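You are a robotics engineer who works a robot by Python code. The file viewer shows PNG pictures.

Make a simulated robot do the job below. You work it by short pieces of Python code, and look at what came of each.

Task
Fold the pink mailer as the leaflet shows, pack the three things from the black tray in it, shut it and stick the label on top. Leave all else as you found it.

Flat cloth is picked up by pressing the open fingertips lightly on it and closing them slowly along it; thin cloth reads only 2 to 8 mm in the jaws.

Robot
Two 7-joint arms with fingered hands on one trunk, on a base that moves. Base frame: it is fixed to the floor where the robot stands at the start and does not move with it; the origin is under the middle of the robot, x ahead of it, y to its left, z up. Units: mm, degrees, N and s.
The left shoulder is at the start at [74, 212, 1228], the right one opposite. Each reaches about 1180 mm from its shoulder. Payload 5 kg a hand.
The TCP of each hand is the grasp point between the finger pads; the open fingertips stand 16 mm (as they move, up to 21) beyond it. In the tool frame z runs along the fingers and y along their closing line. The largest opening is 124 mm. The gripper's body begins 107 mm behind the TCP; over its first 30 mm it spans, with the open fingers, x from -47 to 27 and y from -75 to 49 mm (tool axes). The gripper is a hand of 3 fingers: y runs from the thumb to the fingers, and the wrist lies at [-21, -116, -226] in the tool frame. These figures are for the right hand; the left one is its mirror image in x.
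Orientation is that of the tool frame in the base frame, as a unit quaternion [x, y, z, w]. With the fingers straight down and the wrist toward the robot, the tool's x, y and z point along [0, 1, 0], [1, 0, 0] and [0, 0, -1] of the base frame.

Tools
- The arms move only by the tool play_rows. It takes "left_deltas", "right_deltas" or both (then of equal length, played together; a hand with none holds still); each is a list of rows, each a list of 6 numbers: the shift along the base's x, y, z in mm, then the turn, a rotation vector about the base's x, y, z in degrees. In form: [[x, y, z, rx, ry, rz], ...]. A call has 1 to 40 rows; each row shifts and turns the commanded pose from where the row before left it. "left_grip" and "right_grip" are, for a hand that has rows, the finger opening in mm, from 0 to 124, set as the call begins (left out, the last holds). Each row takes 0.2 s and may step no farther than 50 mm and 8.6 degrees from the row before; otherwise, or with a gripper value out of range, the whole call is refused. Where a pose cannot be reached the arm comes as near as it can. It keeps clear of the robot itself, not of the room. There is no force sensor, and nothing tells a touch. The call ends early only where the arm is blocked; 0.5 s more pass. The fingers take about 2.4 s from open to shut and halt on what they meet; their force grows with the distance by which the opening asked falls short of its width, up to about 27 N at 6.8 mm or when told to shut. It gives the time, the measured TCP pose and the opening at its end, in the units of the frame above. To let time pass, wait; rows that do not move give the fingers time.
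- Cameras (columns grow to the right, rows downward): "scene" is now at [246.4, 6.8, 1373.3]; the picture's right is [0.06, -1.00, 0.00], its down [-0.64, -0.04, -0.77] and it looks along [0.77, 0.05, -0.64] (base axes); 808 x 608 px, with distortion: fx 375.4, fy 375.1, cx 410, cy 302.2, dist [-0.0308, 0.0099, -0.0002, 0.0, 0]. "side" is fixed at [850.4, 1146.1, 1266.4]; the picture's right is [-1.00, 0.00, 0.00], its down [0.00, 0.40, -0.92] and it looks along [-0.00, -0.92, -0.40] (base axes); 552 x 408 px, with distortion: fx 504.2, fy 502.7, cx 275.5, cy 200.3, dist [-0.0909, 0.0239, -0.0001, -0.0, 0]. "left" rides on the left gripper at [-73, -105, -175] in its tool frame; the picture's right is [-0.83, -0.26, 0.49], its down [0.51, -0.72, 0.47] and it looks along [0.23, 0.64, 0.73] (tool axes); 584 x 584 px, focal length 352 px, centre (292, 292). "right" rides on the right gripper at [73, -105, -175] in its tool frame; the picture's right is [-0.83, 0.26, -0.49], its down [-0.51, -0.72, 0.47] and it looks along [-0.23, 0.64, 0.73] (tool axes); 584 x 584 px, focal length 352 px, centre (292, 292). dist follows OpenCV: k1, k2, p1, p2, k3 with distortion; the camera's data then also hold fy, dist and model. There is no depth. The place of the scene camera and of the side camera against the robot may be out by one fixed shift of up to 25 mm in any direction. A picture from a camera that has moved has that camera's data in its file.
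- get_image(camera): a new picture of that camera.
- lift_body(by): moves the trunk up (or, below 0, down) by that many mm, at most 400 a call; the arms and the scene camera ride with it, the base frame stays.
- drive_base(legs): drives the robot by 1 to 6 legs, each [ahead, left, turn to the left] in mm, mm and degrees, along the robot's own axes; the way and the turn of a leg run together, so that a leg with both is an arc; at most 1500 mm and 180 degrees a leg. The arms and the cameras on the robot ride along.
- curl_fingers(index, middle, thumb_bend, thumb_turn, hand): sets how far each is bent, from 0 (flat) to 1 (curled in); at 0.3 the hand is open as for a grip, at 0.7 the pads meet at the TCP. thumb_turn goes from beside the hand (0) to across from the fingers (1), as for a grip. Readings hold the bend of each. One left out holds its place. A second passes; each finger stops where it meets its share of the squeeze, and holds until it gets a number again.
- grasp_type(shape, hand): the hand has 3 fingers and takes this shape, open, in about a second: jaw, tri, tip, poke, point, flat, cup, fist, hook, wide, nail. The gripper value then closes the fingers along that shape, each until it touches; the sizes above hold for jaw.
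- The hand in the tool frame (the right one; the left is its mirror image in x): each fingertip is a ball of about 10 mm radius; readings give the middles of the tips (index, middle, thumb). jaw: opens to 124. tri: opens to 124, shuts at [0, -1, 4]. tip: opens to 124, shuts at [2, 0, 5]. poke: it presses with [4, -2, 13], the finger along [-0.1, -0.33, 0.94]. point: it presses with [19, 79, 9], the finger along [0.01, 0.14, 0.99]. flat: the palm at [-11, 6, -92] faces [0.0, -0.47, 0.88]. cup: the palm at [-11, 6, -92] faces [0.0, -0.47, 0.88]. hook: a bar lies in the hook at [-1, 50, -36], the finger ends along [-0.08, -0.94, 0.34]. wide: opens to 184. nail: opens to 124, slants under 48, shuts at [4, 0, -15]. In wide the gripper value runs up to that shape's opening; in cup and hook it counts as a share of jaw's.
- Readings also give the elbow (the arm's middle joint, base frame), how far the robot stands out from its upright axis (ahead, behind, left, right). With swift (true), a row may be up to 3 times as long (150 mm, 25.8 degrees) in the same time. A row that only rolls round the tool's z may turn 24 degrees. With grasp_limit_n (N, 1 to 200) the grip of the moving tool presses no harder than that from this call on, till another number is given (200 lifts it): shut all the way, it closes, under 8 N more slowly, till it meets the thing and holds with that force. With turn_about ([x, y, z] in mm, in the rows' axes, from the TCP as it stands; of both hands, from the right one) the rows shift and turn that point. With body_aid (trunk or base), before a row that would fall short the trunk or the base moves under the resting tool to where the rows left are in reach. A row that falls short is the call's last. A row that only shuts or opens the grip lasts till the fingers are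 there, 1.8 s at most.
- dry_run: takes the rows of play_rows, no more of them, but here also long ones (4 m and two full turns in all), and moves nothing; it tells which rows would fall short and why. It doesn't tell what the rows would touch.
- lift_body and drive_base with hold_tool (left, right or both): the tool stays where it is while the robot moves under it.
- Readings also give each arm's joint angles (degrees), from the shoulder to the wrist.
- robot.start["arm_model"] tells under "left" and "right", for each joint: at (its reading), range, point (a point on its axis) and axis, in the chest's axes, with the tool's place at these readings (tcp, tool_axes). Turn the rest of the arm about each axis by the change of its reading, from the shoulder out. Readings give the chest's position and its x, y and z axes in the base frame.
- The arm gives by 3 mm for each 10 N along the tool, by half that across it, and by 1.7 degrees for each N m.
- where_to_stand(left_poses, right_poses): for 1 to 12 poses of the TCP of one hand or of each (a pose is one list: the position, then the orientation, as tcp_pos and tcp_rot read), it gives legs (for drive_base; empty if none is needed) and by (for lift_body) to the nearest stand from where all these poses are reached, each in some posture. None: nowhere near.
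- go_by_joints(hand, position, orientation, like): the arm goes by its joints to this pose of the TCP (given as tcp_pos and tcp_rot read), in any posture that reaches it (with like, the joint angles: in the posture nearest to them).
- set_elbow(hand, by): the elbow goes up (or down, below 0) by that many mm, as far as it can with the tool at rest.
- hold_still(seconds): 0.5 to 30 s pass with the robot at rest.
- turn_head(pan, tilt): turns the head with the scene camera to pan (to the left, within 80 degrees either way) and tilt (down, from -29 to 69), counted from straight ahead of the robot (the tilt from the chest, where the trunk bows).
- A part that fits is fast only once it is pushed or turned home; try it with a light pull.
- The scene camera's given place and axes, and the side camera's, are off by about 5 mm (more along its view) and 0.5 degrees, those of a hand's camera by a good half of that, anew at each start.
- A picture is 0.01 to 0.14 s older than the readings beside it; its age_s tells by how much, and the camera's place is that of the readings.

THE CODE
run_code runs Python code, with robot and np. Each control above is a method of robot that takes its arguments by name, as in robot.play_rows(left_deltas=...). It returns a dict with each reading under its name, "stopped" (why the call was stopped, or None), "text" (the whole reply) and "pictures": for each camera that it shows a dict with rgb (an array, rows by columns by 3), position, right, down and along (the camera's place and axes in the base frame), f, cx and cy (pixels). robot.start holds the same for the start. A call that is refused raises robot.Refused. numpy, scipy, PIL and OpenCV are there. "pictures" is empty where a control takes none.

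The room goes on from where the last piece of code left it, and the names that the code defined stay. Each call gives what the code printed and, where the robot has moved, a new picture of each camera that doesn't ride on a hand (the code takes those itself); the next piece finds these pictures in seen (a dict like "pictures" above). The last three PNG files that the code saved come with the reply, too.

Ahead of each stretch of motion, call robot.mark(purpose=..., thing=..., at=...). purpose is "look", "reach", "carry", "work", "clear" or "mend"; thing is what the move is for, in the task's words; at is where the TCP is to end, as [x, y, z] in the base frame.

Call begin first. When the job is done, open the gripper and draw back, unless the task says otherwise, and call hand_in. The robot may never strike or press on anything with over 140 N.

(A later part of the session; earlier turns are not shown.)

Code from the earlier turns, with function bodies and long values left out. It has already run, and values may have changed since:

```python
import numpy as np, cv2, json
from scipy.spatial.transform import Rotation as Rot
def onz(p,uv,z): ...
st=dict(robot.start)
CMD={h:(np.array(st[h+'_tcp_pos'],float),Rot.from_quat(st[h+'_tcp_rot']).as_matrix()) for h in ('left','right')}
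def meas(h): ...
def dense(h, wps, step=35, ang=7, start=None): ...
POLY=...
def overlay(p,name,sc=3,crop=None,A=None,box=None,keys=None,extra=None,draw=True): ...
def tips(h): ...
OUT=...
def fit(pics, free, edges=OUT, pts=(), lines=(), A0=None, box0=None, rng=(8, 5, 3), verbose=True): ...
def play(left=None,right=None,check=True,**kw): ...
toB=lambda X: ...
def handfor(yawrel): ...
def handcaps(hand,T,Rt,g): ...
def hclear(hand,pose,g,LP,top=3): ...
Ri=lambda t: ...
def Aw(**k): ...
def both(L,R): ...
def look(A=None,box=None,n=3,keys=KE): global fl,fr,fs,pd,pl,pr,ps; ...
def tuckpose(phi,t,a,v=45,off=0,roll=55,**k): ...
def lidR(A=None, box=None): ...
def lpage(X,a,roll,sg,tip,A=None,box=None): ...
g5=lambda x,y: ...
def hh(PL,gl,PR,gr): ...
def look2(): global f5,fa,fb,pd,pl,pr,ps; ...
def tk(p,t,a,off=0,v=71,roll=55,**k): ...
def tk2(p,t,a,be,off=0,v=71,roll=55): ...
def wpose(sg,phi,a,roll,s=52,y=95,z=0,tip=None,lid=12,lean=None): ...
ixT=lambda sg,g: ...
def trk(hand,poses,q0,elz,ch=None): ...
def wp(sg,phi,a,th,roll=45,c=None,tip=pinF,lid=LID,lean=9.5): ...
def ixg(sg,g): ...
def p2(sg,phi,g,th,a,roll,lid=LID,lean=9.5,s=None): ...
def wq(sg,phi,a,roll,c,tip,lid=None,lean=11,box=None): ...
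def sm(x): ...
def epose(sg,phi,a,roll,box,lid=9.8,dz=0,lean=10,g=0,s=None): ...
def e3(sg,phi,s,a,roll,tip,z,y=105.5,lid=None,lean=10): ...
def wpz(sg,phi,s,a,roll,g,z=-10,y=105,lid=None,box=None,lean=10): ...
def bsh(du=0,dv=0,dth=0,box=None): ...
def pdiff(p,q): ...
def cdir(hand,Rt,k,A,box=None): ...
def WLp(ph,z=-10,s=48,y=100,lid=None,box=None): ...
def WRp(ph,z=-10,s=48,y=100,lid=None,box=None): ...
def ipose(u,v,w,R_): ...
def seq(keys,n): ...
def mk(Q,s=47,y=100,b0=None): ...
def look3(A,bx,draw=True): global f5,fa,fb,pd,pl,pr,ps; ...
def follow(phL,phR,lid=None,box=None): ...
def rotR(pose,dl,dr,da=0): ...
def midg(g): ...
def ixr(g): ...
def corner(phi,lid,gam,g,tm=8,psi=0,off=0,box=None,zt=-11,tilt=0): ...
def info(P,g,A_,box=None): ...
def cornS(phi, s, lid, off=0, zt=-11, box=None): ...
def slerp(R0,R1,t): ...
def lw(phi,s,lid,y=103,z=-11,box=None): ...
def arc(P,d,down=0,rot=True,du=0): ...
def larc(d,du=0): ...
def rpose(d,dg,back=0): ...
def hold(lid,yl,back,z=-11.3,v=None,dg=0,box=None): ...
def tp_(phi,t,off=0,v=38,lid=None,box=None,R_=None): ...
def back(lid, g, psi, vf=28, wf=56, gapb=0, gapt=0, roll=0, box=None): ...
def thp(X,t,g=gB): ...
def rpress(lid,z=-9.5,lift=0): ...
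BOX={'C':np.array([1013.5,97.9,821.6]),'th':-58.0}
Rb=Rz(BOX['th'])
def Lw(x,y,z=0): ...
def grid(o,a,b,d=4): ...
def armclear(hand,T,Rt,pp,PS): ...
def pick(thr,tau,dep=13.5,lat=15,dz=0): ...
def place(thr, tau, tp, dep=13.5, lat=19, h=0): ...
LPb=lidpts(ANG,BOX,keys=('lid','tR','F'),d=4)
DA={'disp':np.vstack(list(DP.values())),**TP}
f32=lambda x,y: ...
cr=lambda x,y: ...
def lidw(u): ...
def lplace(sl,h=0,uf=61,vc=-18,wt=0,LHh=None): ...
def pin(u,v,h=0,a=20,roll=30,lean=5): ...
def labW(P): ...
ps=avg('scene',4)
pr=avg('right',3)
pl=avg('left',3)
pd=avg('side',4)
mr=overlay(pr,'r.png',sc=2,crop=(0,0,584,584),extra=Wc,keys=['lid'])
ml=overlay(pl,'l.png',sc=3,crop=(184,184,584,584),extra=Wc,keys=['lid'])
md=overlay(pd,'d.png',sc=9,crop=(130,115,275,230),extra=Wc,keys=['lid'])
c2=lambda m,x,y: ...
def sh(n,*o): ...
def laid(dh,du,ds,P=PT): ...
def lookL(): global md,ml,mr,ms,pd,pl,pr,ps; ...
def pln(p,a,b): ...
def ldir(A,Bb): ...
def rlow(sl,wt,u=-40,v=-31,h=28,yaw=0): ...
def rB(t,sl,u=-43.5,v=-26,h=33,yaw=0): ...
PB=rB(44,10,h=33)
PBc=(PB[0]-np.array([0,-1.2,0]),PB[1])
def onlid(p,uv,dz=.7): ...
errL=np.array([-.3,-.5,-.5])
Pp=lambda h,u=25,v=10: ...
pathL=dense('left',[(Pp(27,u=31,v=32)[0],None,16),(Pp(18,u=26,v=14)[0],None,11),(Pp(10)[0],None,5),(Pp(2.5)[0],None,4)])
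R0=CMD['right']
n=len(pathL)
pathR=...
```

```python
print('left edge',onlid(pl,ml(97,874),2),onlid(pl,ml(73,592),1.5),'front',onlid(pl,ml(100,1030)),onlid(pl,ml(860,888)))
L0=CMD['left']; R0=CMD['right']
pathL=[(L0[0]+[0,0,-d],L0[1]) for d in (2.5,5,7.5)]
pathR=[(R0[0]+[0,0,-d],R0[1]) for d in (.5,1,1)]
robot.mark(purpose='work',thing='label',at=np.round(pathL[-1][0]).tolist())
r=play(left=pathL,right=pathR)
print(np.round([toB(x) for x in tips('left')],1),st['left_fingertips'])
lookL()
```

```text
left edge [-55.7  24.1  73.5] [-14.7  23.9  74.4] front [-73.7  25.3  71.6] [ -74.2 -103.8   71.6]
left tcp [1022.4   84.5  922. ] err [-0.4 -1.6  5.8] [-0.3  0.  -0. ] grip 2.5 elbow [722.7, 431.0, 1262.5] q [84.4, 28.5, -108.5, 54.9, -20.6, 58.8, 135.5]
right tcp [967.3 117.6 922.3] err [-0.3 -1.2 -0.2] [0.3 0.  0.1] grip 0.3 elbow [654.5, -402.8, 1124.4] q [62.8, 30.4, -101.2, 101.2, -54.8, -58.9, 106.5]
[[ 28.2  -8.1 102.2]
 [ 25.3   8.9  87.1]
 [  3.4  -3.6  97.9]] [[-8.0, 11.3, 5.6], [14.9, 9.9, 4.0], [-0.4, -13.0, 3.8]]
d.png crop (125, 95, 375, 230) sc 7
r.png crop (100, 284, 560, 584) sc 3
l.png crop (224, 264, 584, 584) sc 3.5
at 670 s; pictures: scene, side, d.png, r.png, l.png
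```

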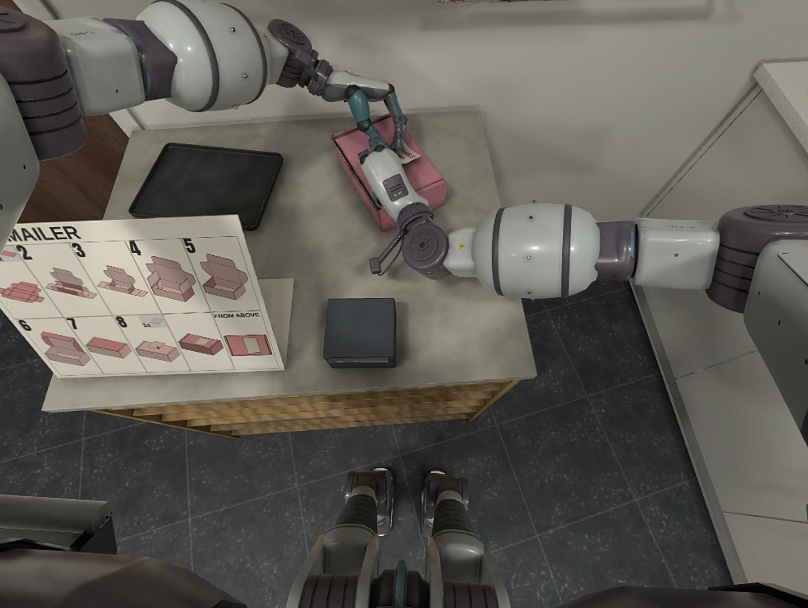

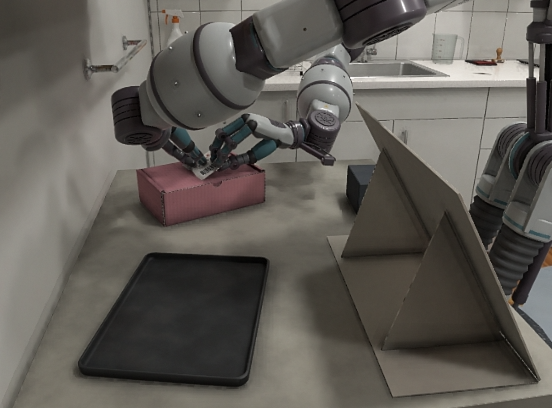

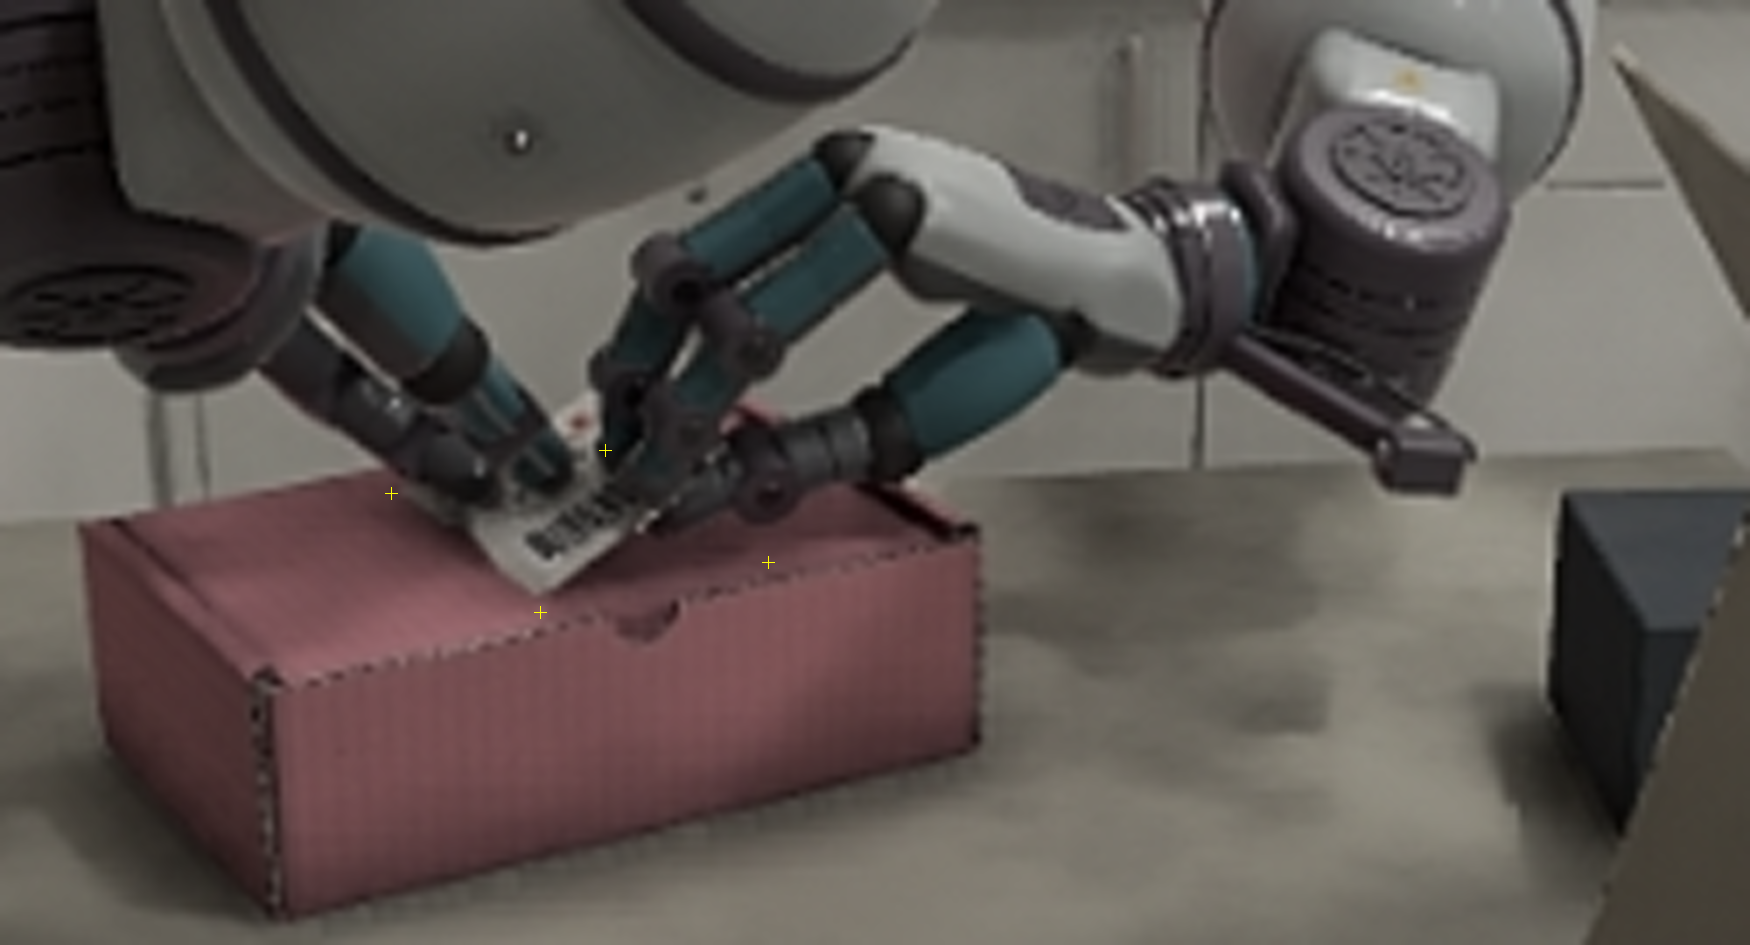

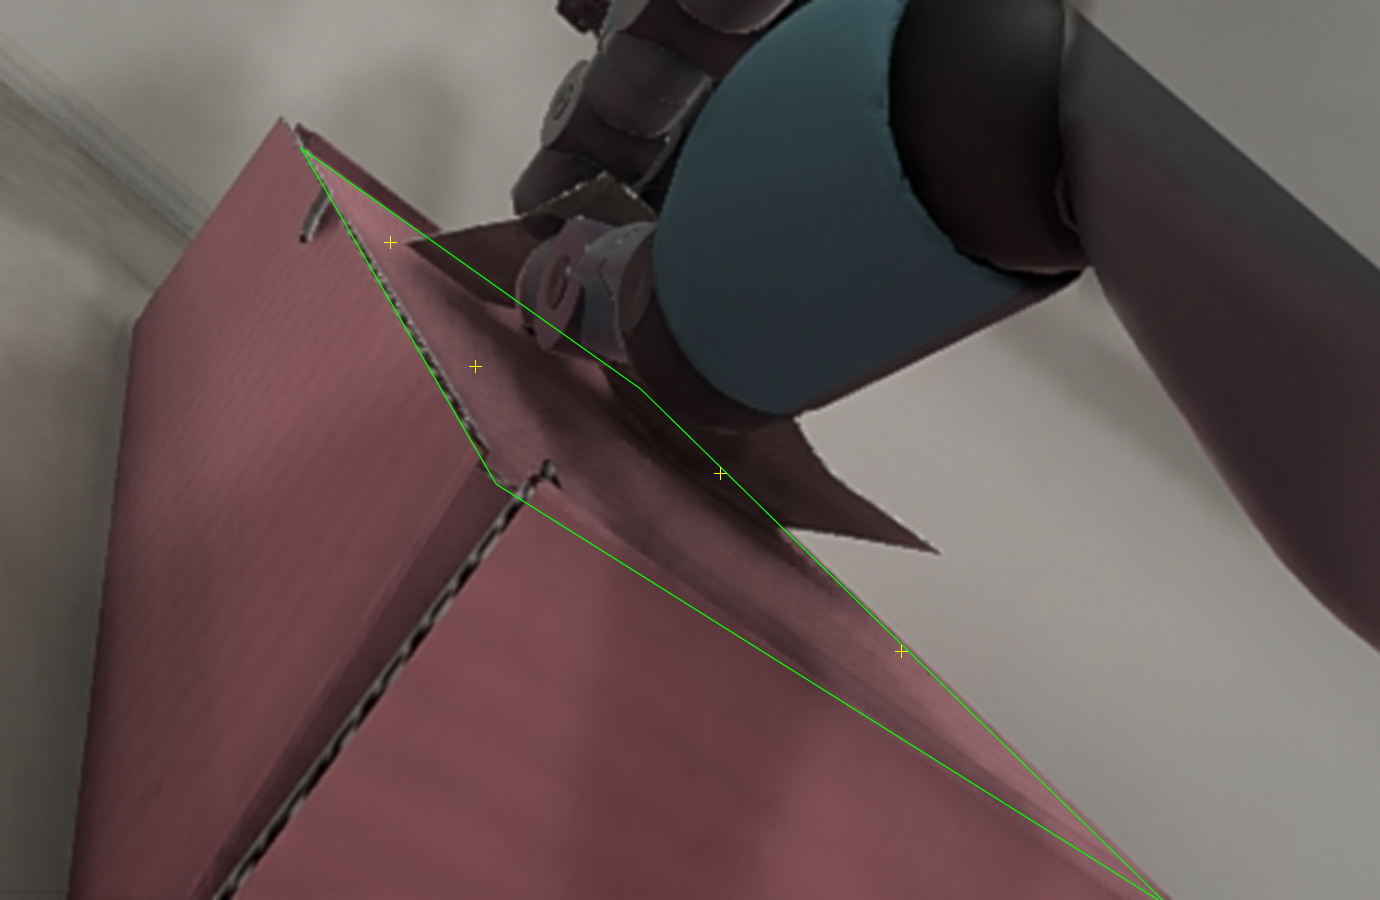

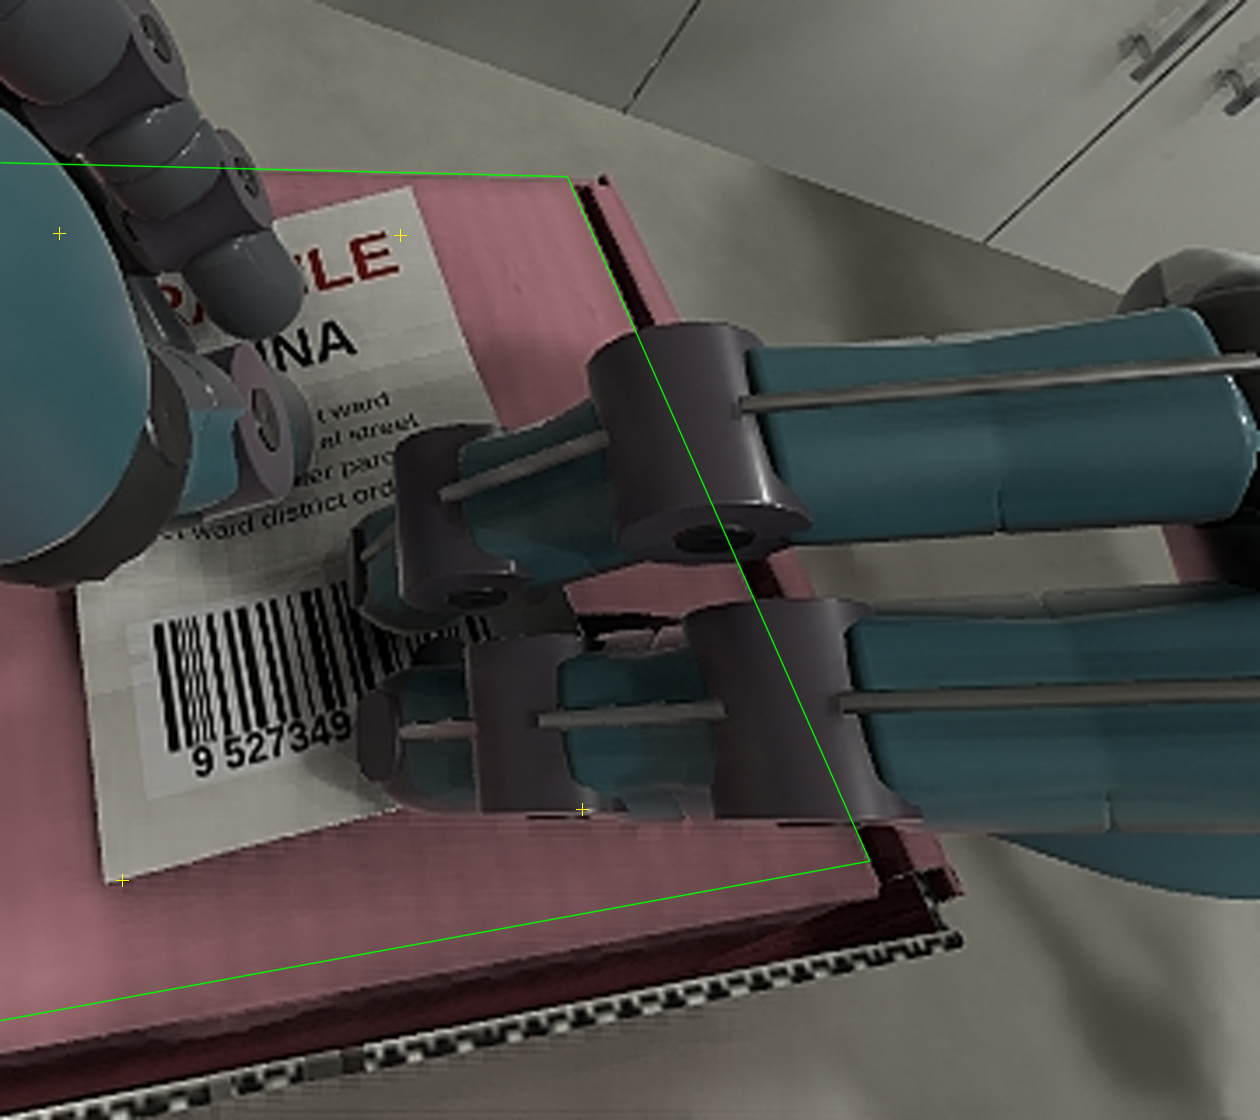

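```python
R0=CMD['right']; uax=Rb@np.array([1.,0,0])
def rr(du,dv,dw,dt): return (R0[0]+Rb@np.array([du,dv,dw]),Rot.from_rotvec(-uax*np.radians(dt)).as_matrix()@R0[1])
pathR=[rr(0,0,1.5,0),rr(0,-1,3.5,0),rr(0,-3,6,0),rr(0,-8,9,0),rr(0,-15,12,1),rr(0,-24,15,3),rr(0,-34,18,7),rr(0,-42,20,12),rr(0,-46,21,17),rr(0,-47,21,21)]
PLn=meas('left')
print([hh(PLn,3,P,14)[0] for P in pathR],[hclear('right',P,14,LPb,1)[0][0] for P in pathR])
tr=trk('right',pathR,st['right_joint angles'],1124); print([min(v[0] for v in armclear('right',a[0],a[1],x[2],DA).values()) for a,x in zip(pathR,tr)],np.round(tr[-1][0]))
robot.mark(purpose='clear',thing='label',at=np.round(pathR[-1][0]).tolist())
r=play(right=pathR,rg=14)
print(np.round([toB(x) for x in tips('right')],1))
lookL()
```

```text
[16, 17, 19, 23, 29, 37, 44, 50, 52, 52] [3.5, 5.5, 8.0, 11.0, 14.1, 17.3, 20.8, 23.6, 25.6, 26.3]
[40, 40, 40, 37, 36, 38, 48, 64, 80, 94] [ 60.  36. -88. 115. -19. -55.  72.]
right tcp [926.3  93.  943.3] err [-1.4 -0.9 -0.2] [0.2 0.2 0. ] grip 13.8 elbow [673.9, -435.7, 1189.9] q [72.3, 34.7, -102.7, 114.7, -19.6, -58.5, 84.8]
[[-50.7 -59.6 126.1]
 [-27.8 -60.7 129.9]
 [-40.1 -89.5 108.2]]
d.png crop (125, 95, 375, 230) sc 7
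r.png crop (100, 284, 560, 584) sc 3
l.png crop (224, 264, 584, 584) sc 3.5
at 673 s; pictures: scene, side, d.png, r.png, l.png
```

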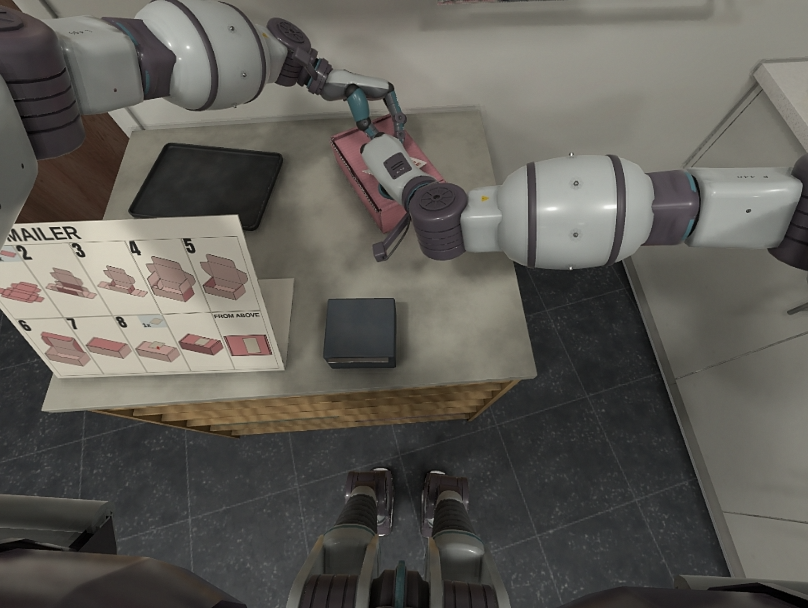

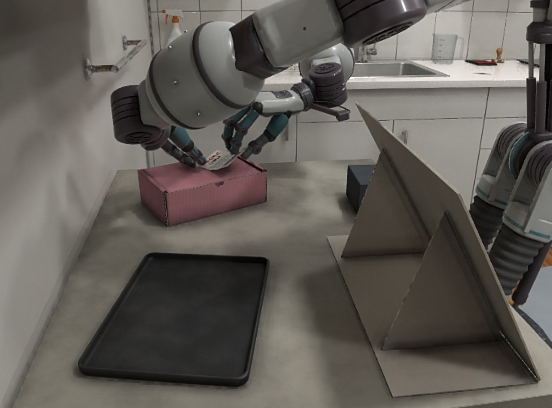

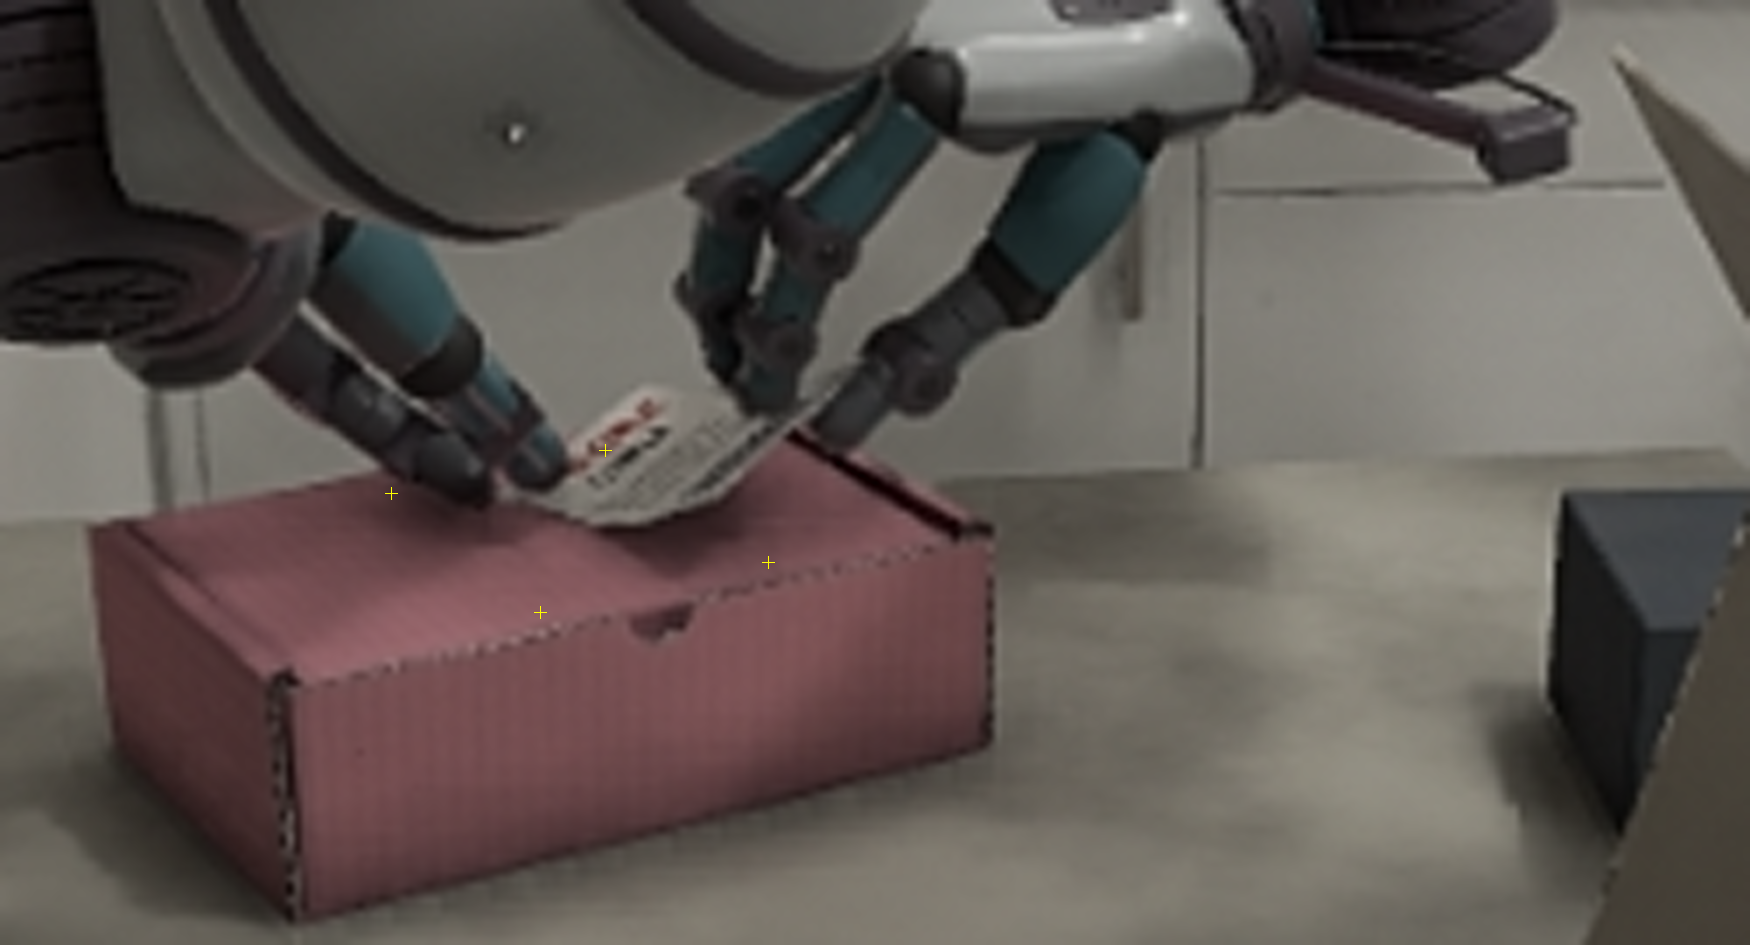

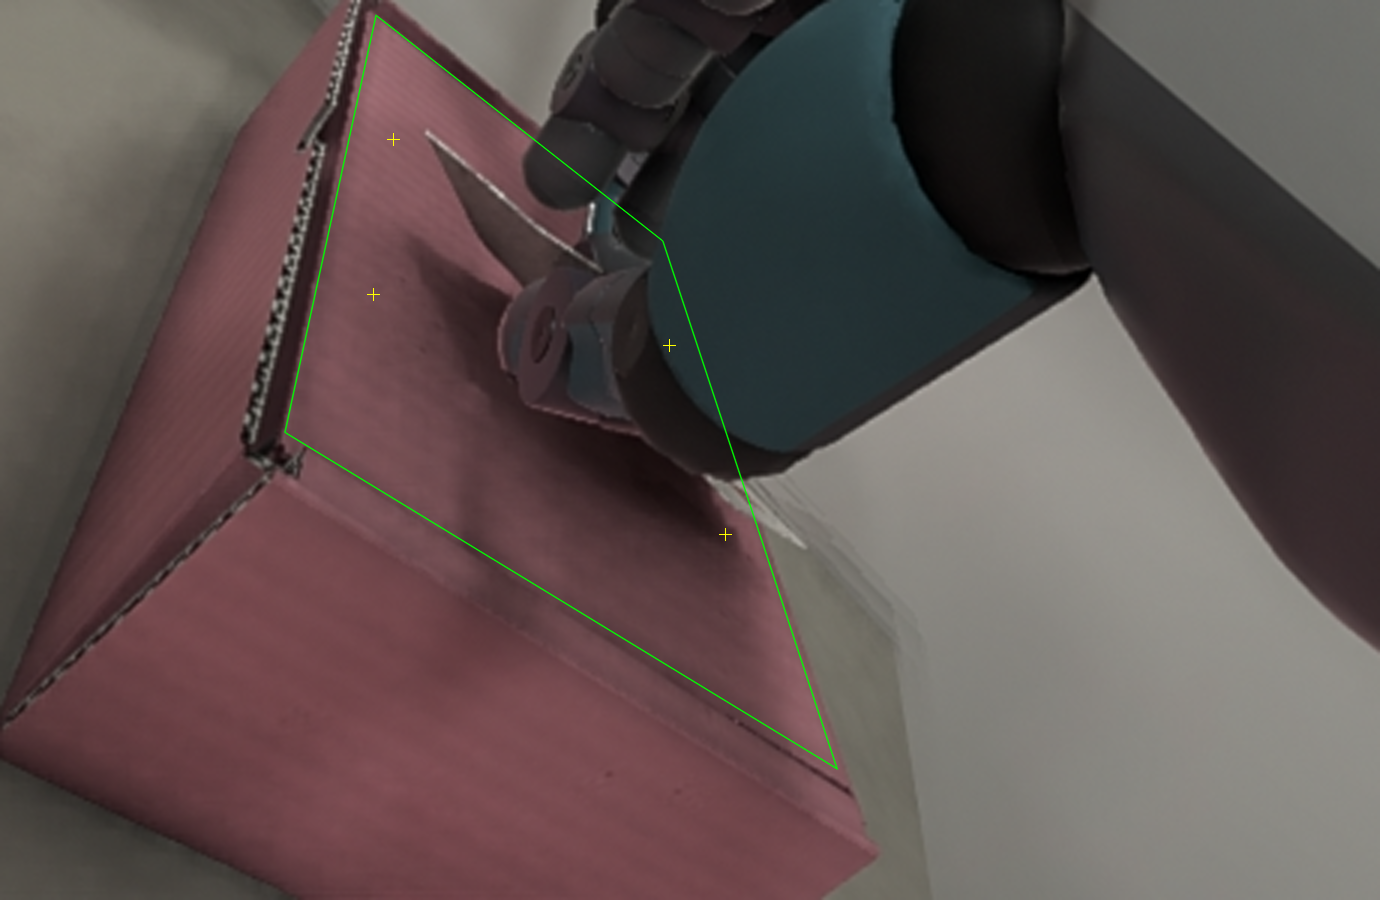

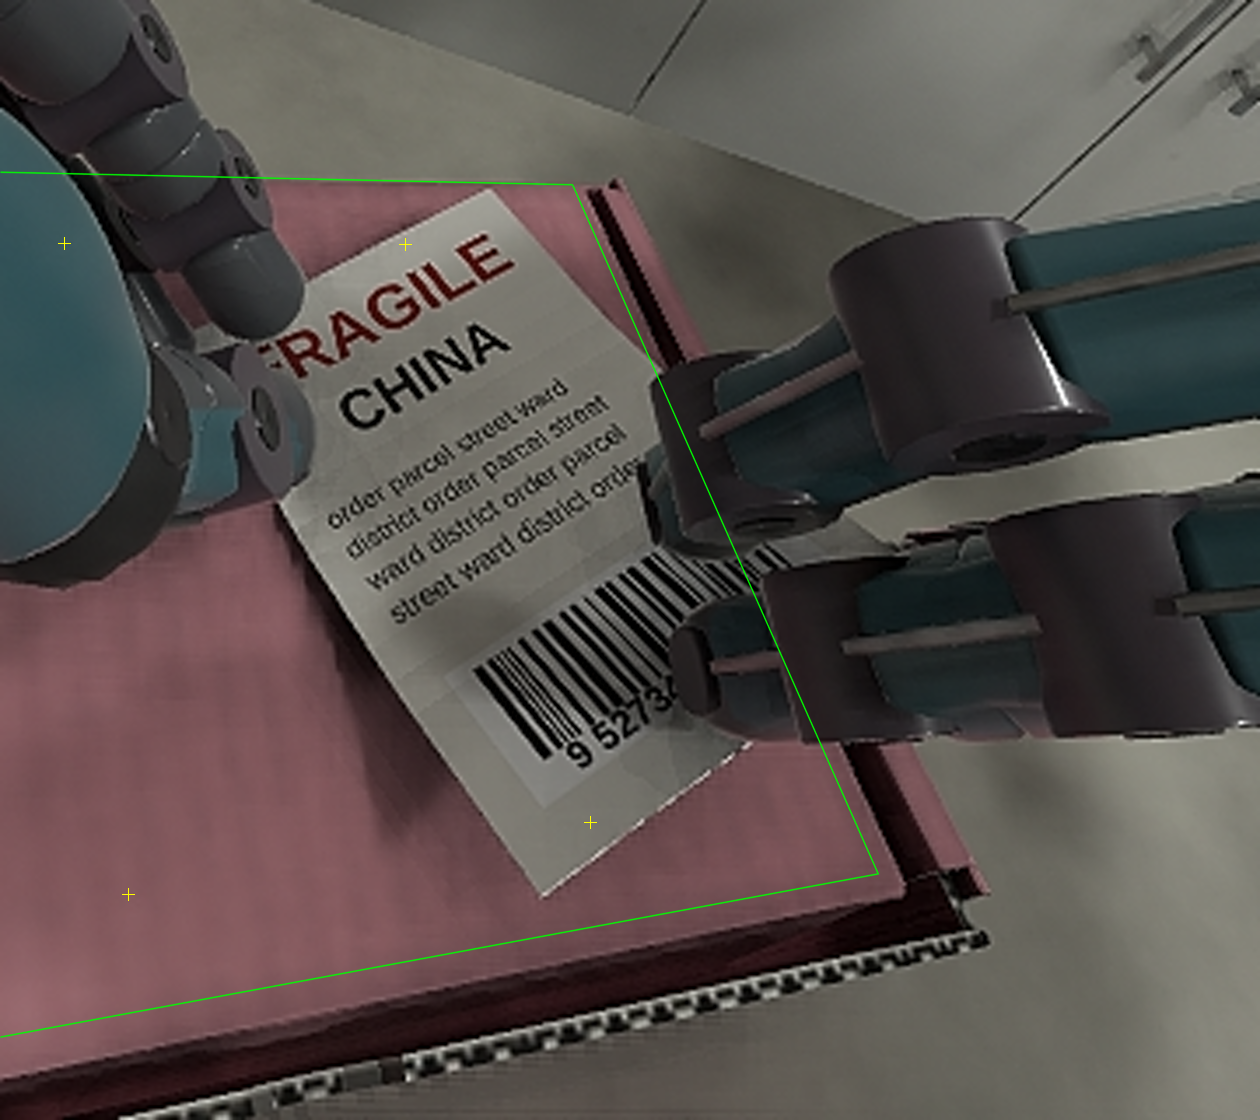

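```python
m1=overlay(pd,'d.png',sc=14,crop=(175,120,275,190),draw=False)
m2=overlay(pr,'r.png',sc=7,crop=(215,300,395,480),draw=False)
m3=overlay(ps,'s.png',sc=9,crop=(320,100,460,240),keys=['lid'])
print(meas('left')[0]-CMD['left'][0],np.round([toB(x) for x in tips('left')],1))
sh('NL',(pl,ml(542,897)),(pr,c2(mr,426,131)))
sh('FR',(pl,ml(491,189)),(pr,c2(mr,806,548)))
```

```text
d.png crop (175, 120, 275, 190) sc 14
r.png crop (215, 300, 395, 480) sc 7
s.png crop (320, 100, 460, 240) sc 9
[ 1.4 -0.4  5.6] [[ 28.1  -6.  102. ]
 [ 27.   11.1  85. ]
 [  3.6  -1.7  98.1]]
NL [-69.9 -28.1  99.8] [0.1, 0.1]
FR [ 60.3 -69.6  93.8] [0.2, 0.2]
at 673 s; pictures: d.png, r.png, s.png
```

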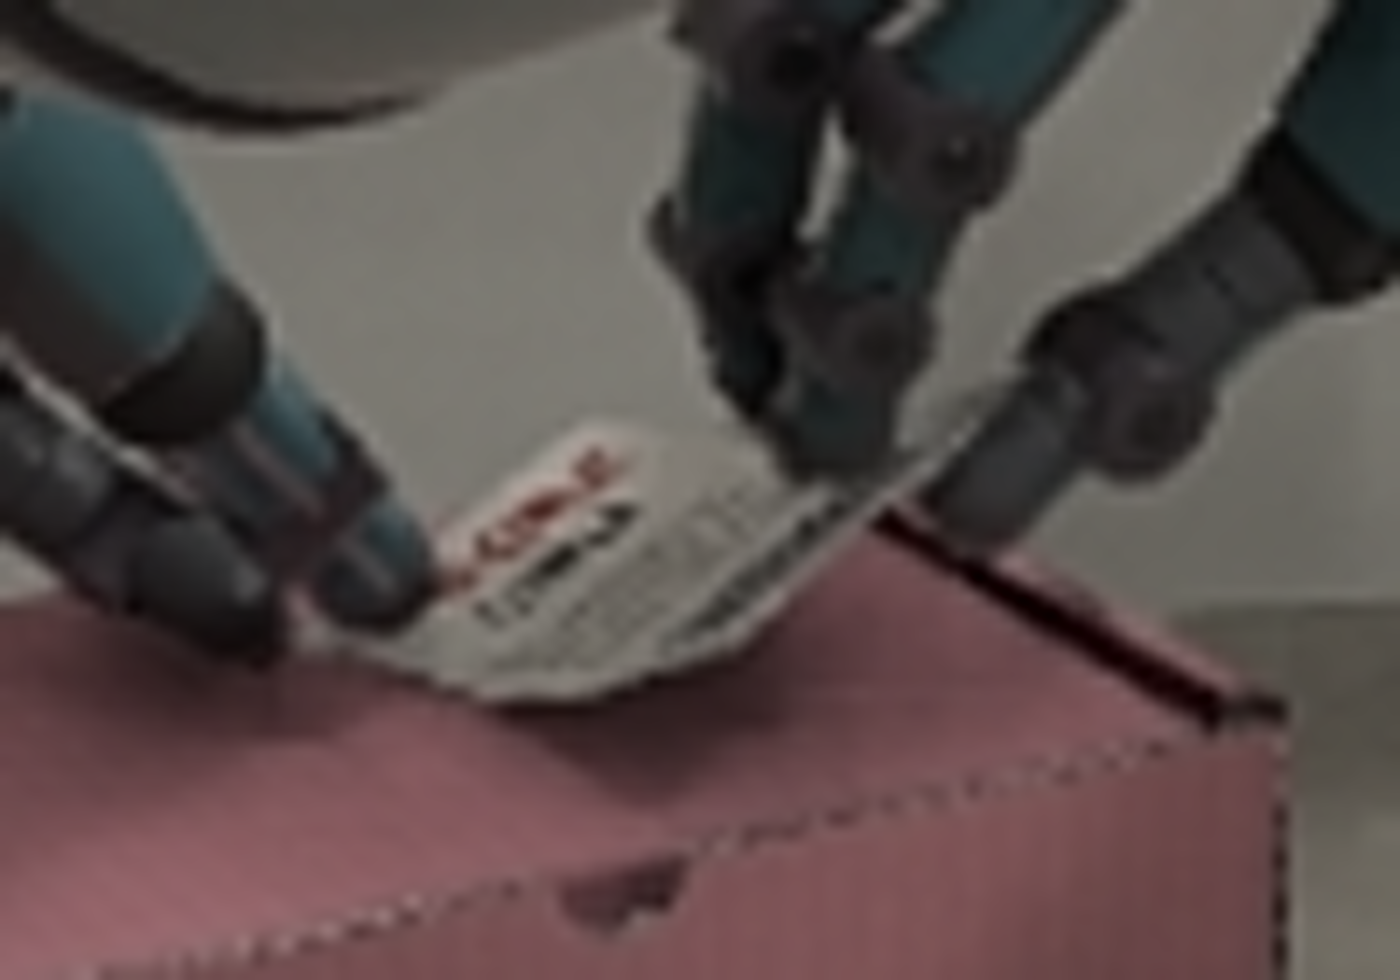

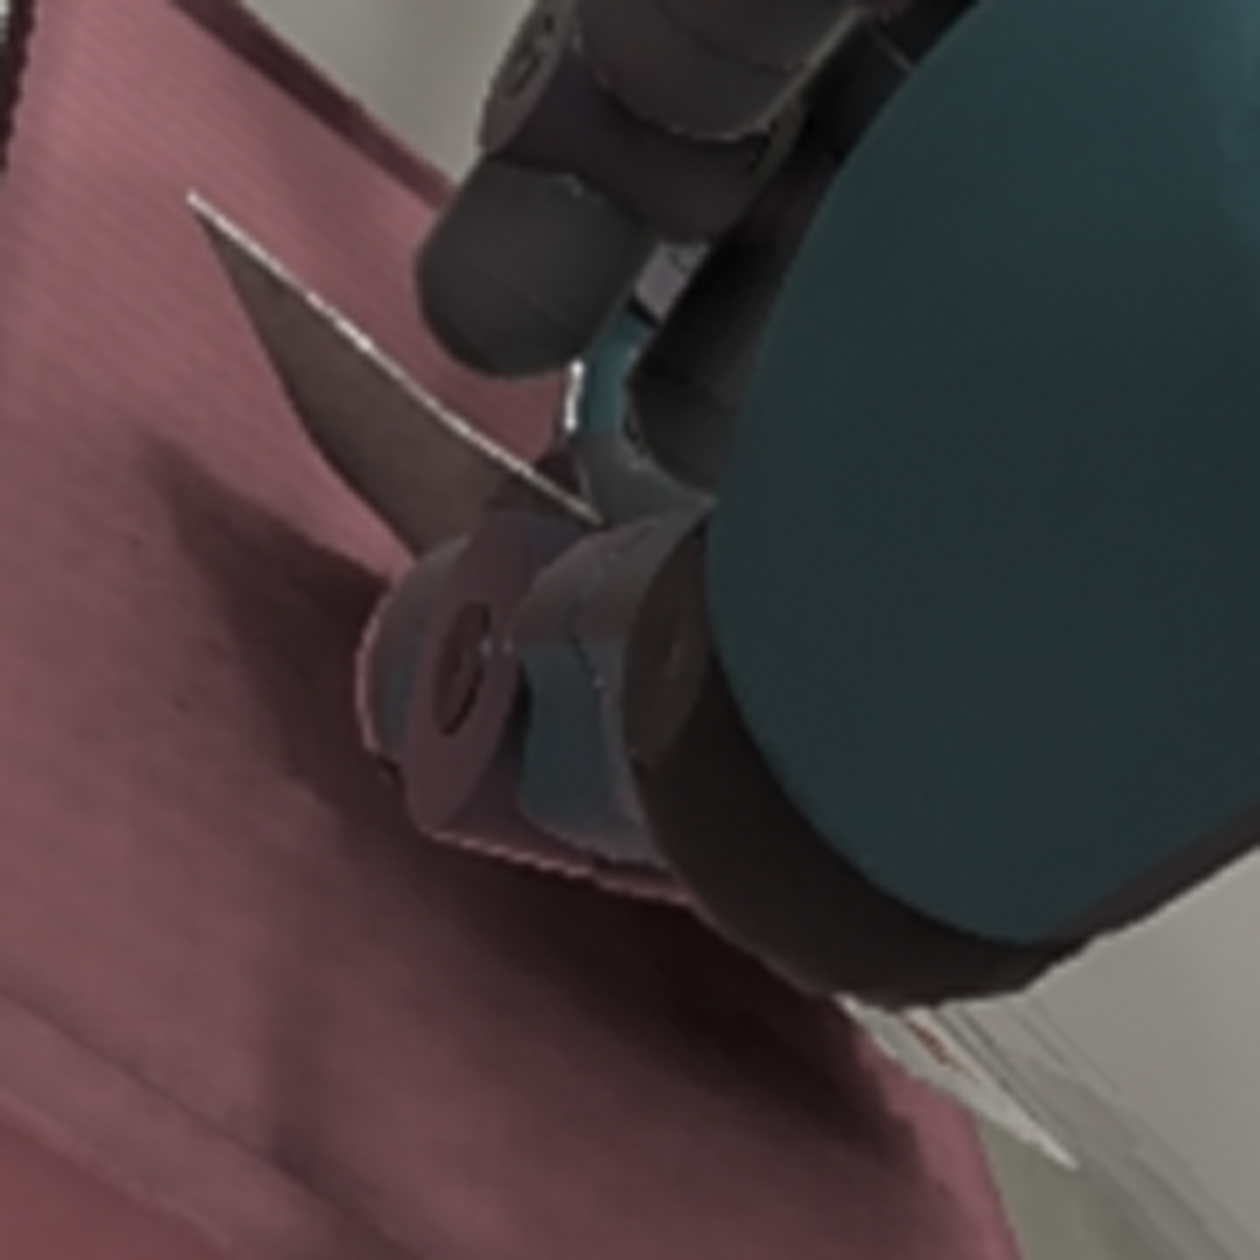

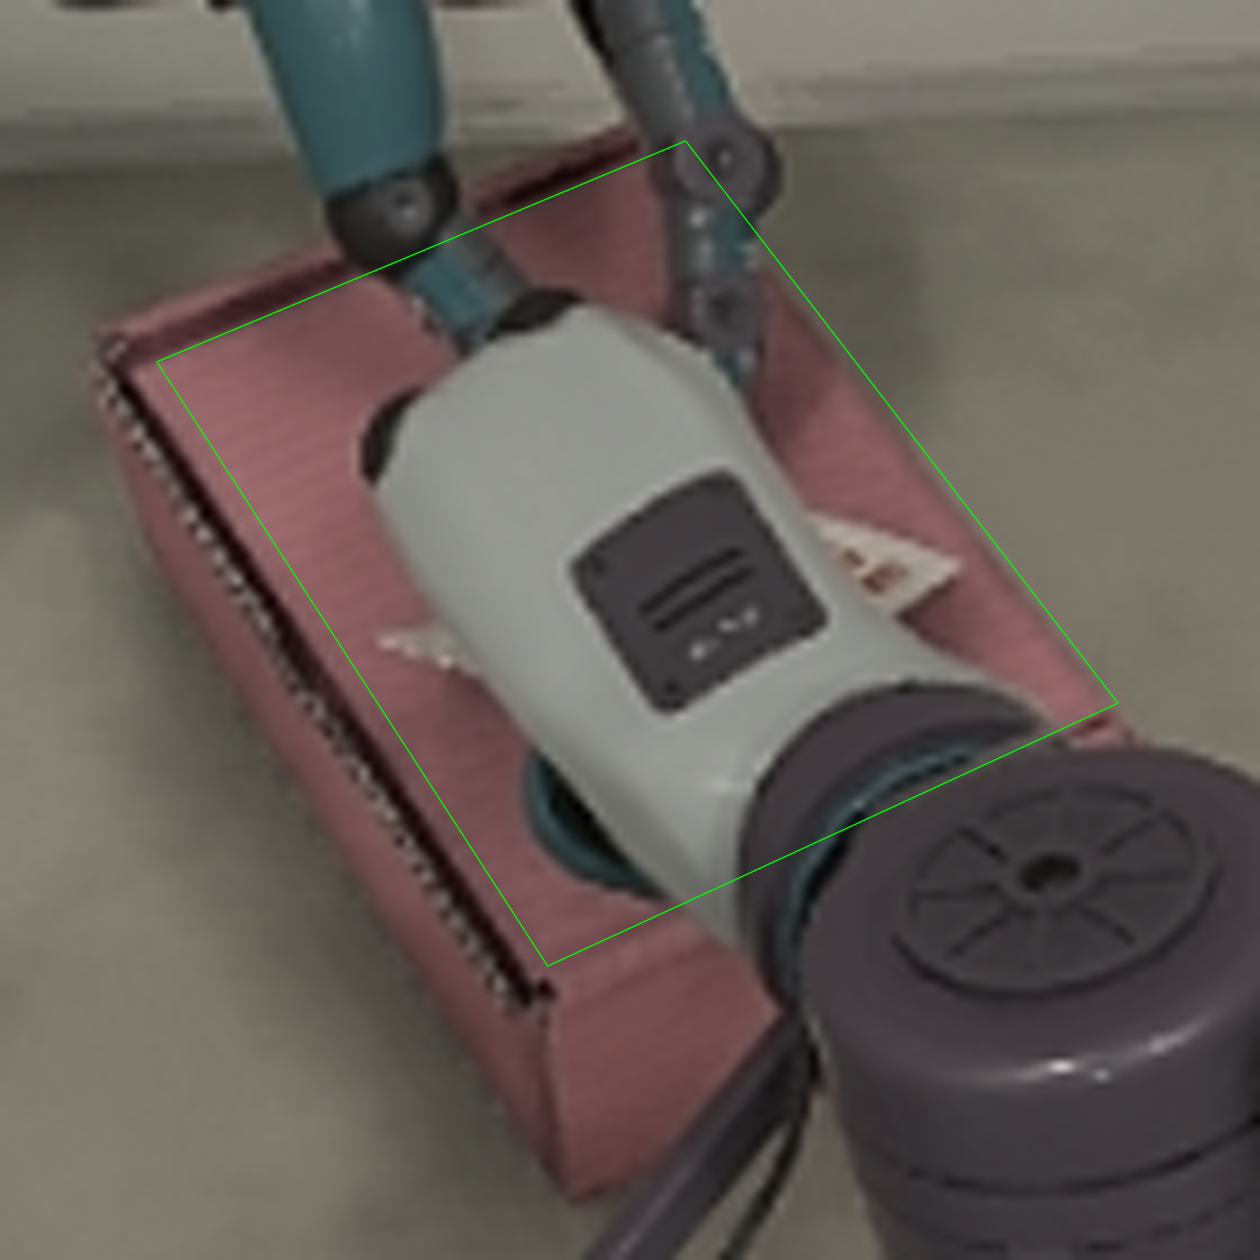

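```python
print(OUT if len(str(OUT))<600 else len(OUT)); print(POLY['lid'])
A_,bx=fit([ps,pd,pr,pl],['x','y','th'])
sh('NR',(pd,m1(1015,385)),(pr,c2(m2,600,520)))
print('front edge',onlid(pl,ml(100,1063)),onlid(pl,ml(903,893)),'right edge',onlid(pl,ml(588,192)),onlid(pl,ml(845,745)))
print(robot.start['arm_model']['right'] if False else [(j['range']) for j in robot.start['arm_model']['right']['joints']] if 'joints' in robot.start['arm_model']['right'] else robot.start['arm_model']['right'].keys())
```

```text
{'F': [(1, 2)], 'eFL': [(2, 3), (3, 4), (4, 5)], 'eFR': [(2, 3), (3, 4), (4, 5)], 'eBL': [(2, 3), (3, 4), (4, 5)], 'eBR': [(2, 3), (3, 4), (4, 5)], 'iL': [(0, 1), (5, 6), (10, 11)], 'iR': [(0, 1), (5, 6), (10, 11)], 'tuck': [(0, 1), (3, 4), (6, 7)], 'wL': [(3, 4), (4, 5), (5, 6)], 'wR': [(3, 4), (4, 5), (5, 6)]}
[(0, -107), (149, -107), (149, 107), (0, 107)]
pose [1016.6  105.8  821.6] -57.53 {} rms 0.89 [48, 45, 46, 21]
NR [-46.8 -94.2 125.4] [0.1, 0.1]
front edge [-75.2  27.7  71.6] [ -73.7 -108.3   71.6] right edge [  74.6 -108.7   76.6] [ -51.  -110.1   72.4]
dict_keys(['at', 'range', 'point', 'axis', 'slides', 'tcp', 'tool_axes'])
at 673 s; pictures: none, as the robot has not moved
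```

```python
dC=Rb@np.array([-.5,-3.3,0]); BOX['C']=BOX['C']+dC; LPb={k:v+dC for k,v in LPb.items()}
print(robot.start['arm_model']['right']['range'])
R0=CMD['right']; thW=tips('right')[2]; piv=thW+Rb@np.array([-2,5,9.])
def turn(P,piv,Rd): return (piv+Rd@(P[0]-piv),Rd@P[1])
Rd=Rot.from_rotvec([0,0,np.radians(14)]).as_matrix()@Rot.from_rotvec(uax*np.radians(15)).as_matrix()
rv=Rot.from_matrix(Rd).as_rotvec()
pathR=[turn(R0,piv,Rot.from_rotvec(rv*s).as_matrix()) for s in np.linspace(0,1,8)[1:]]
L0=CMD['left']
pathL=dense('left',[(L0[0]+Rb@np.array([0,0,12]),None,6),(L0[0]+Rb@np.array([3,14,27]),None,12),(Pp(30,u=42,v=65)[0],None,16)])
pathL,pathR=both(pathL,pathR)
tr=trk('right',pathR,st['right_joint angles'],1190); print([min(v[0] for v in armclear('right',a[0],a[1],x[2],DA).values()) for a,x in zip(pathR,tr)],np.round(tr[-1][0]),[hclear('right',P,14,LPb,1)[0][0] for P in pathR],min(hh(a,3,b,14) for a,b in zip(pathL,pathR)))
robot.mark(purpose='mend',thing='label',at=np.round(pathR[-1][0]).tolist())
r=play(left=pathL,right=pathR)
print(np.round([toB(x) for x in tips('right')],1))
lookL()
```

```text
[[-66.0, 170.0], [-23.0, 147.0], [-147.0, 147.0], [2.0, 144.0], [-164.0, 164.0], [-115.0, 115.0], [-172.0, 172.0]]
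[87, 81, 74, 68, 63, 59, 56] [  71.   39. -107.  110.  -54.  -45.  110.] [26.2, 26.1, 26.1, 26.0, 26.0, 26.0, 26.0] (51, 'th3', 'mid3')
left tcp [1076.1  101.3  951.3] err [ 0.7  1.8 -0.4] [ 0.  0. -0.] grip 2.9 elbow [743.8, 383.3, 1264.4] q [85.1, 22.5, -107.3, 39.7, -19.9, 68.8, 134.9]
right tcp [924.2  93.4 944.2] err [-1.  -1.2 -1.7] [-0.   0.2 -0.1] grip 14.3 elbow [629.8, -474.5, 1160.7] q [64.9, 40.2, -99.3, 110.0, -54.0, -40.5, 105.1]
[[-55.1 -62.  131.3]
 [-32.3 -58.6 134.6]
 [-38.9 -83.1 106.2]]
d.png crop (125, 95, 375, 230) sc 7
r.png crop (100, 284, 560, 584) sc 3
l.png crop (224, 264, 584, 584) sc 3.5
at 676 s; pictures: scene, side, d.png, r.png, l.png
```

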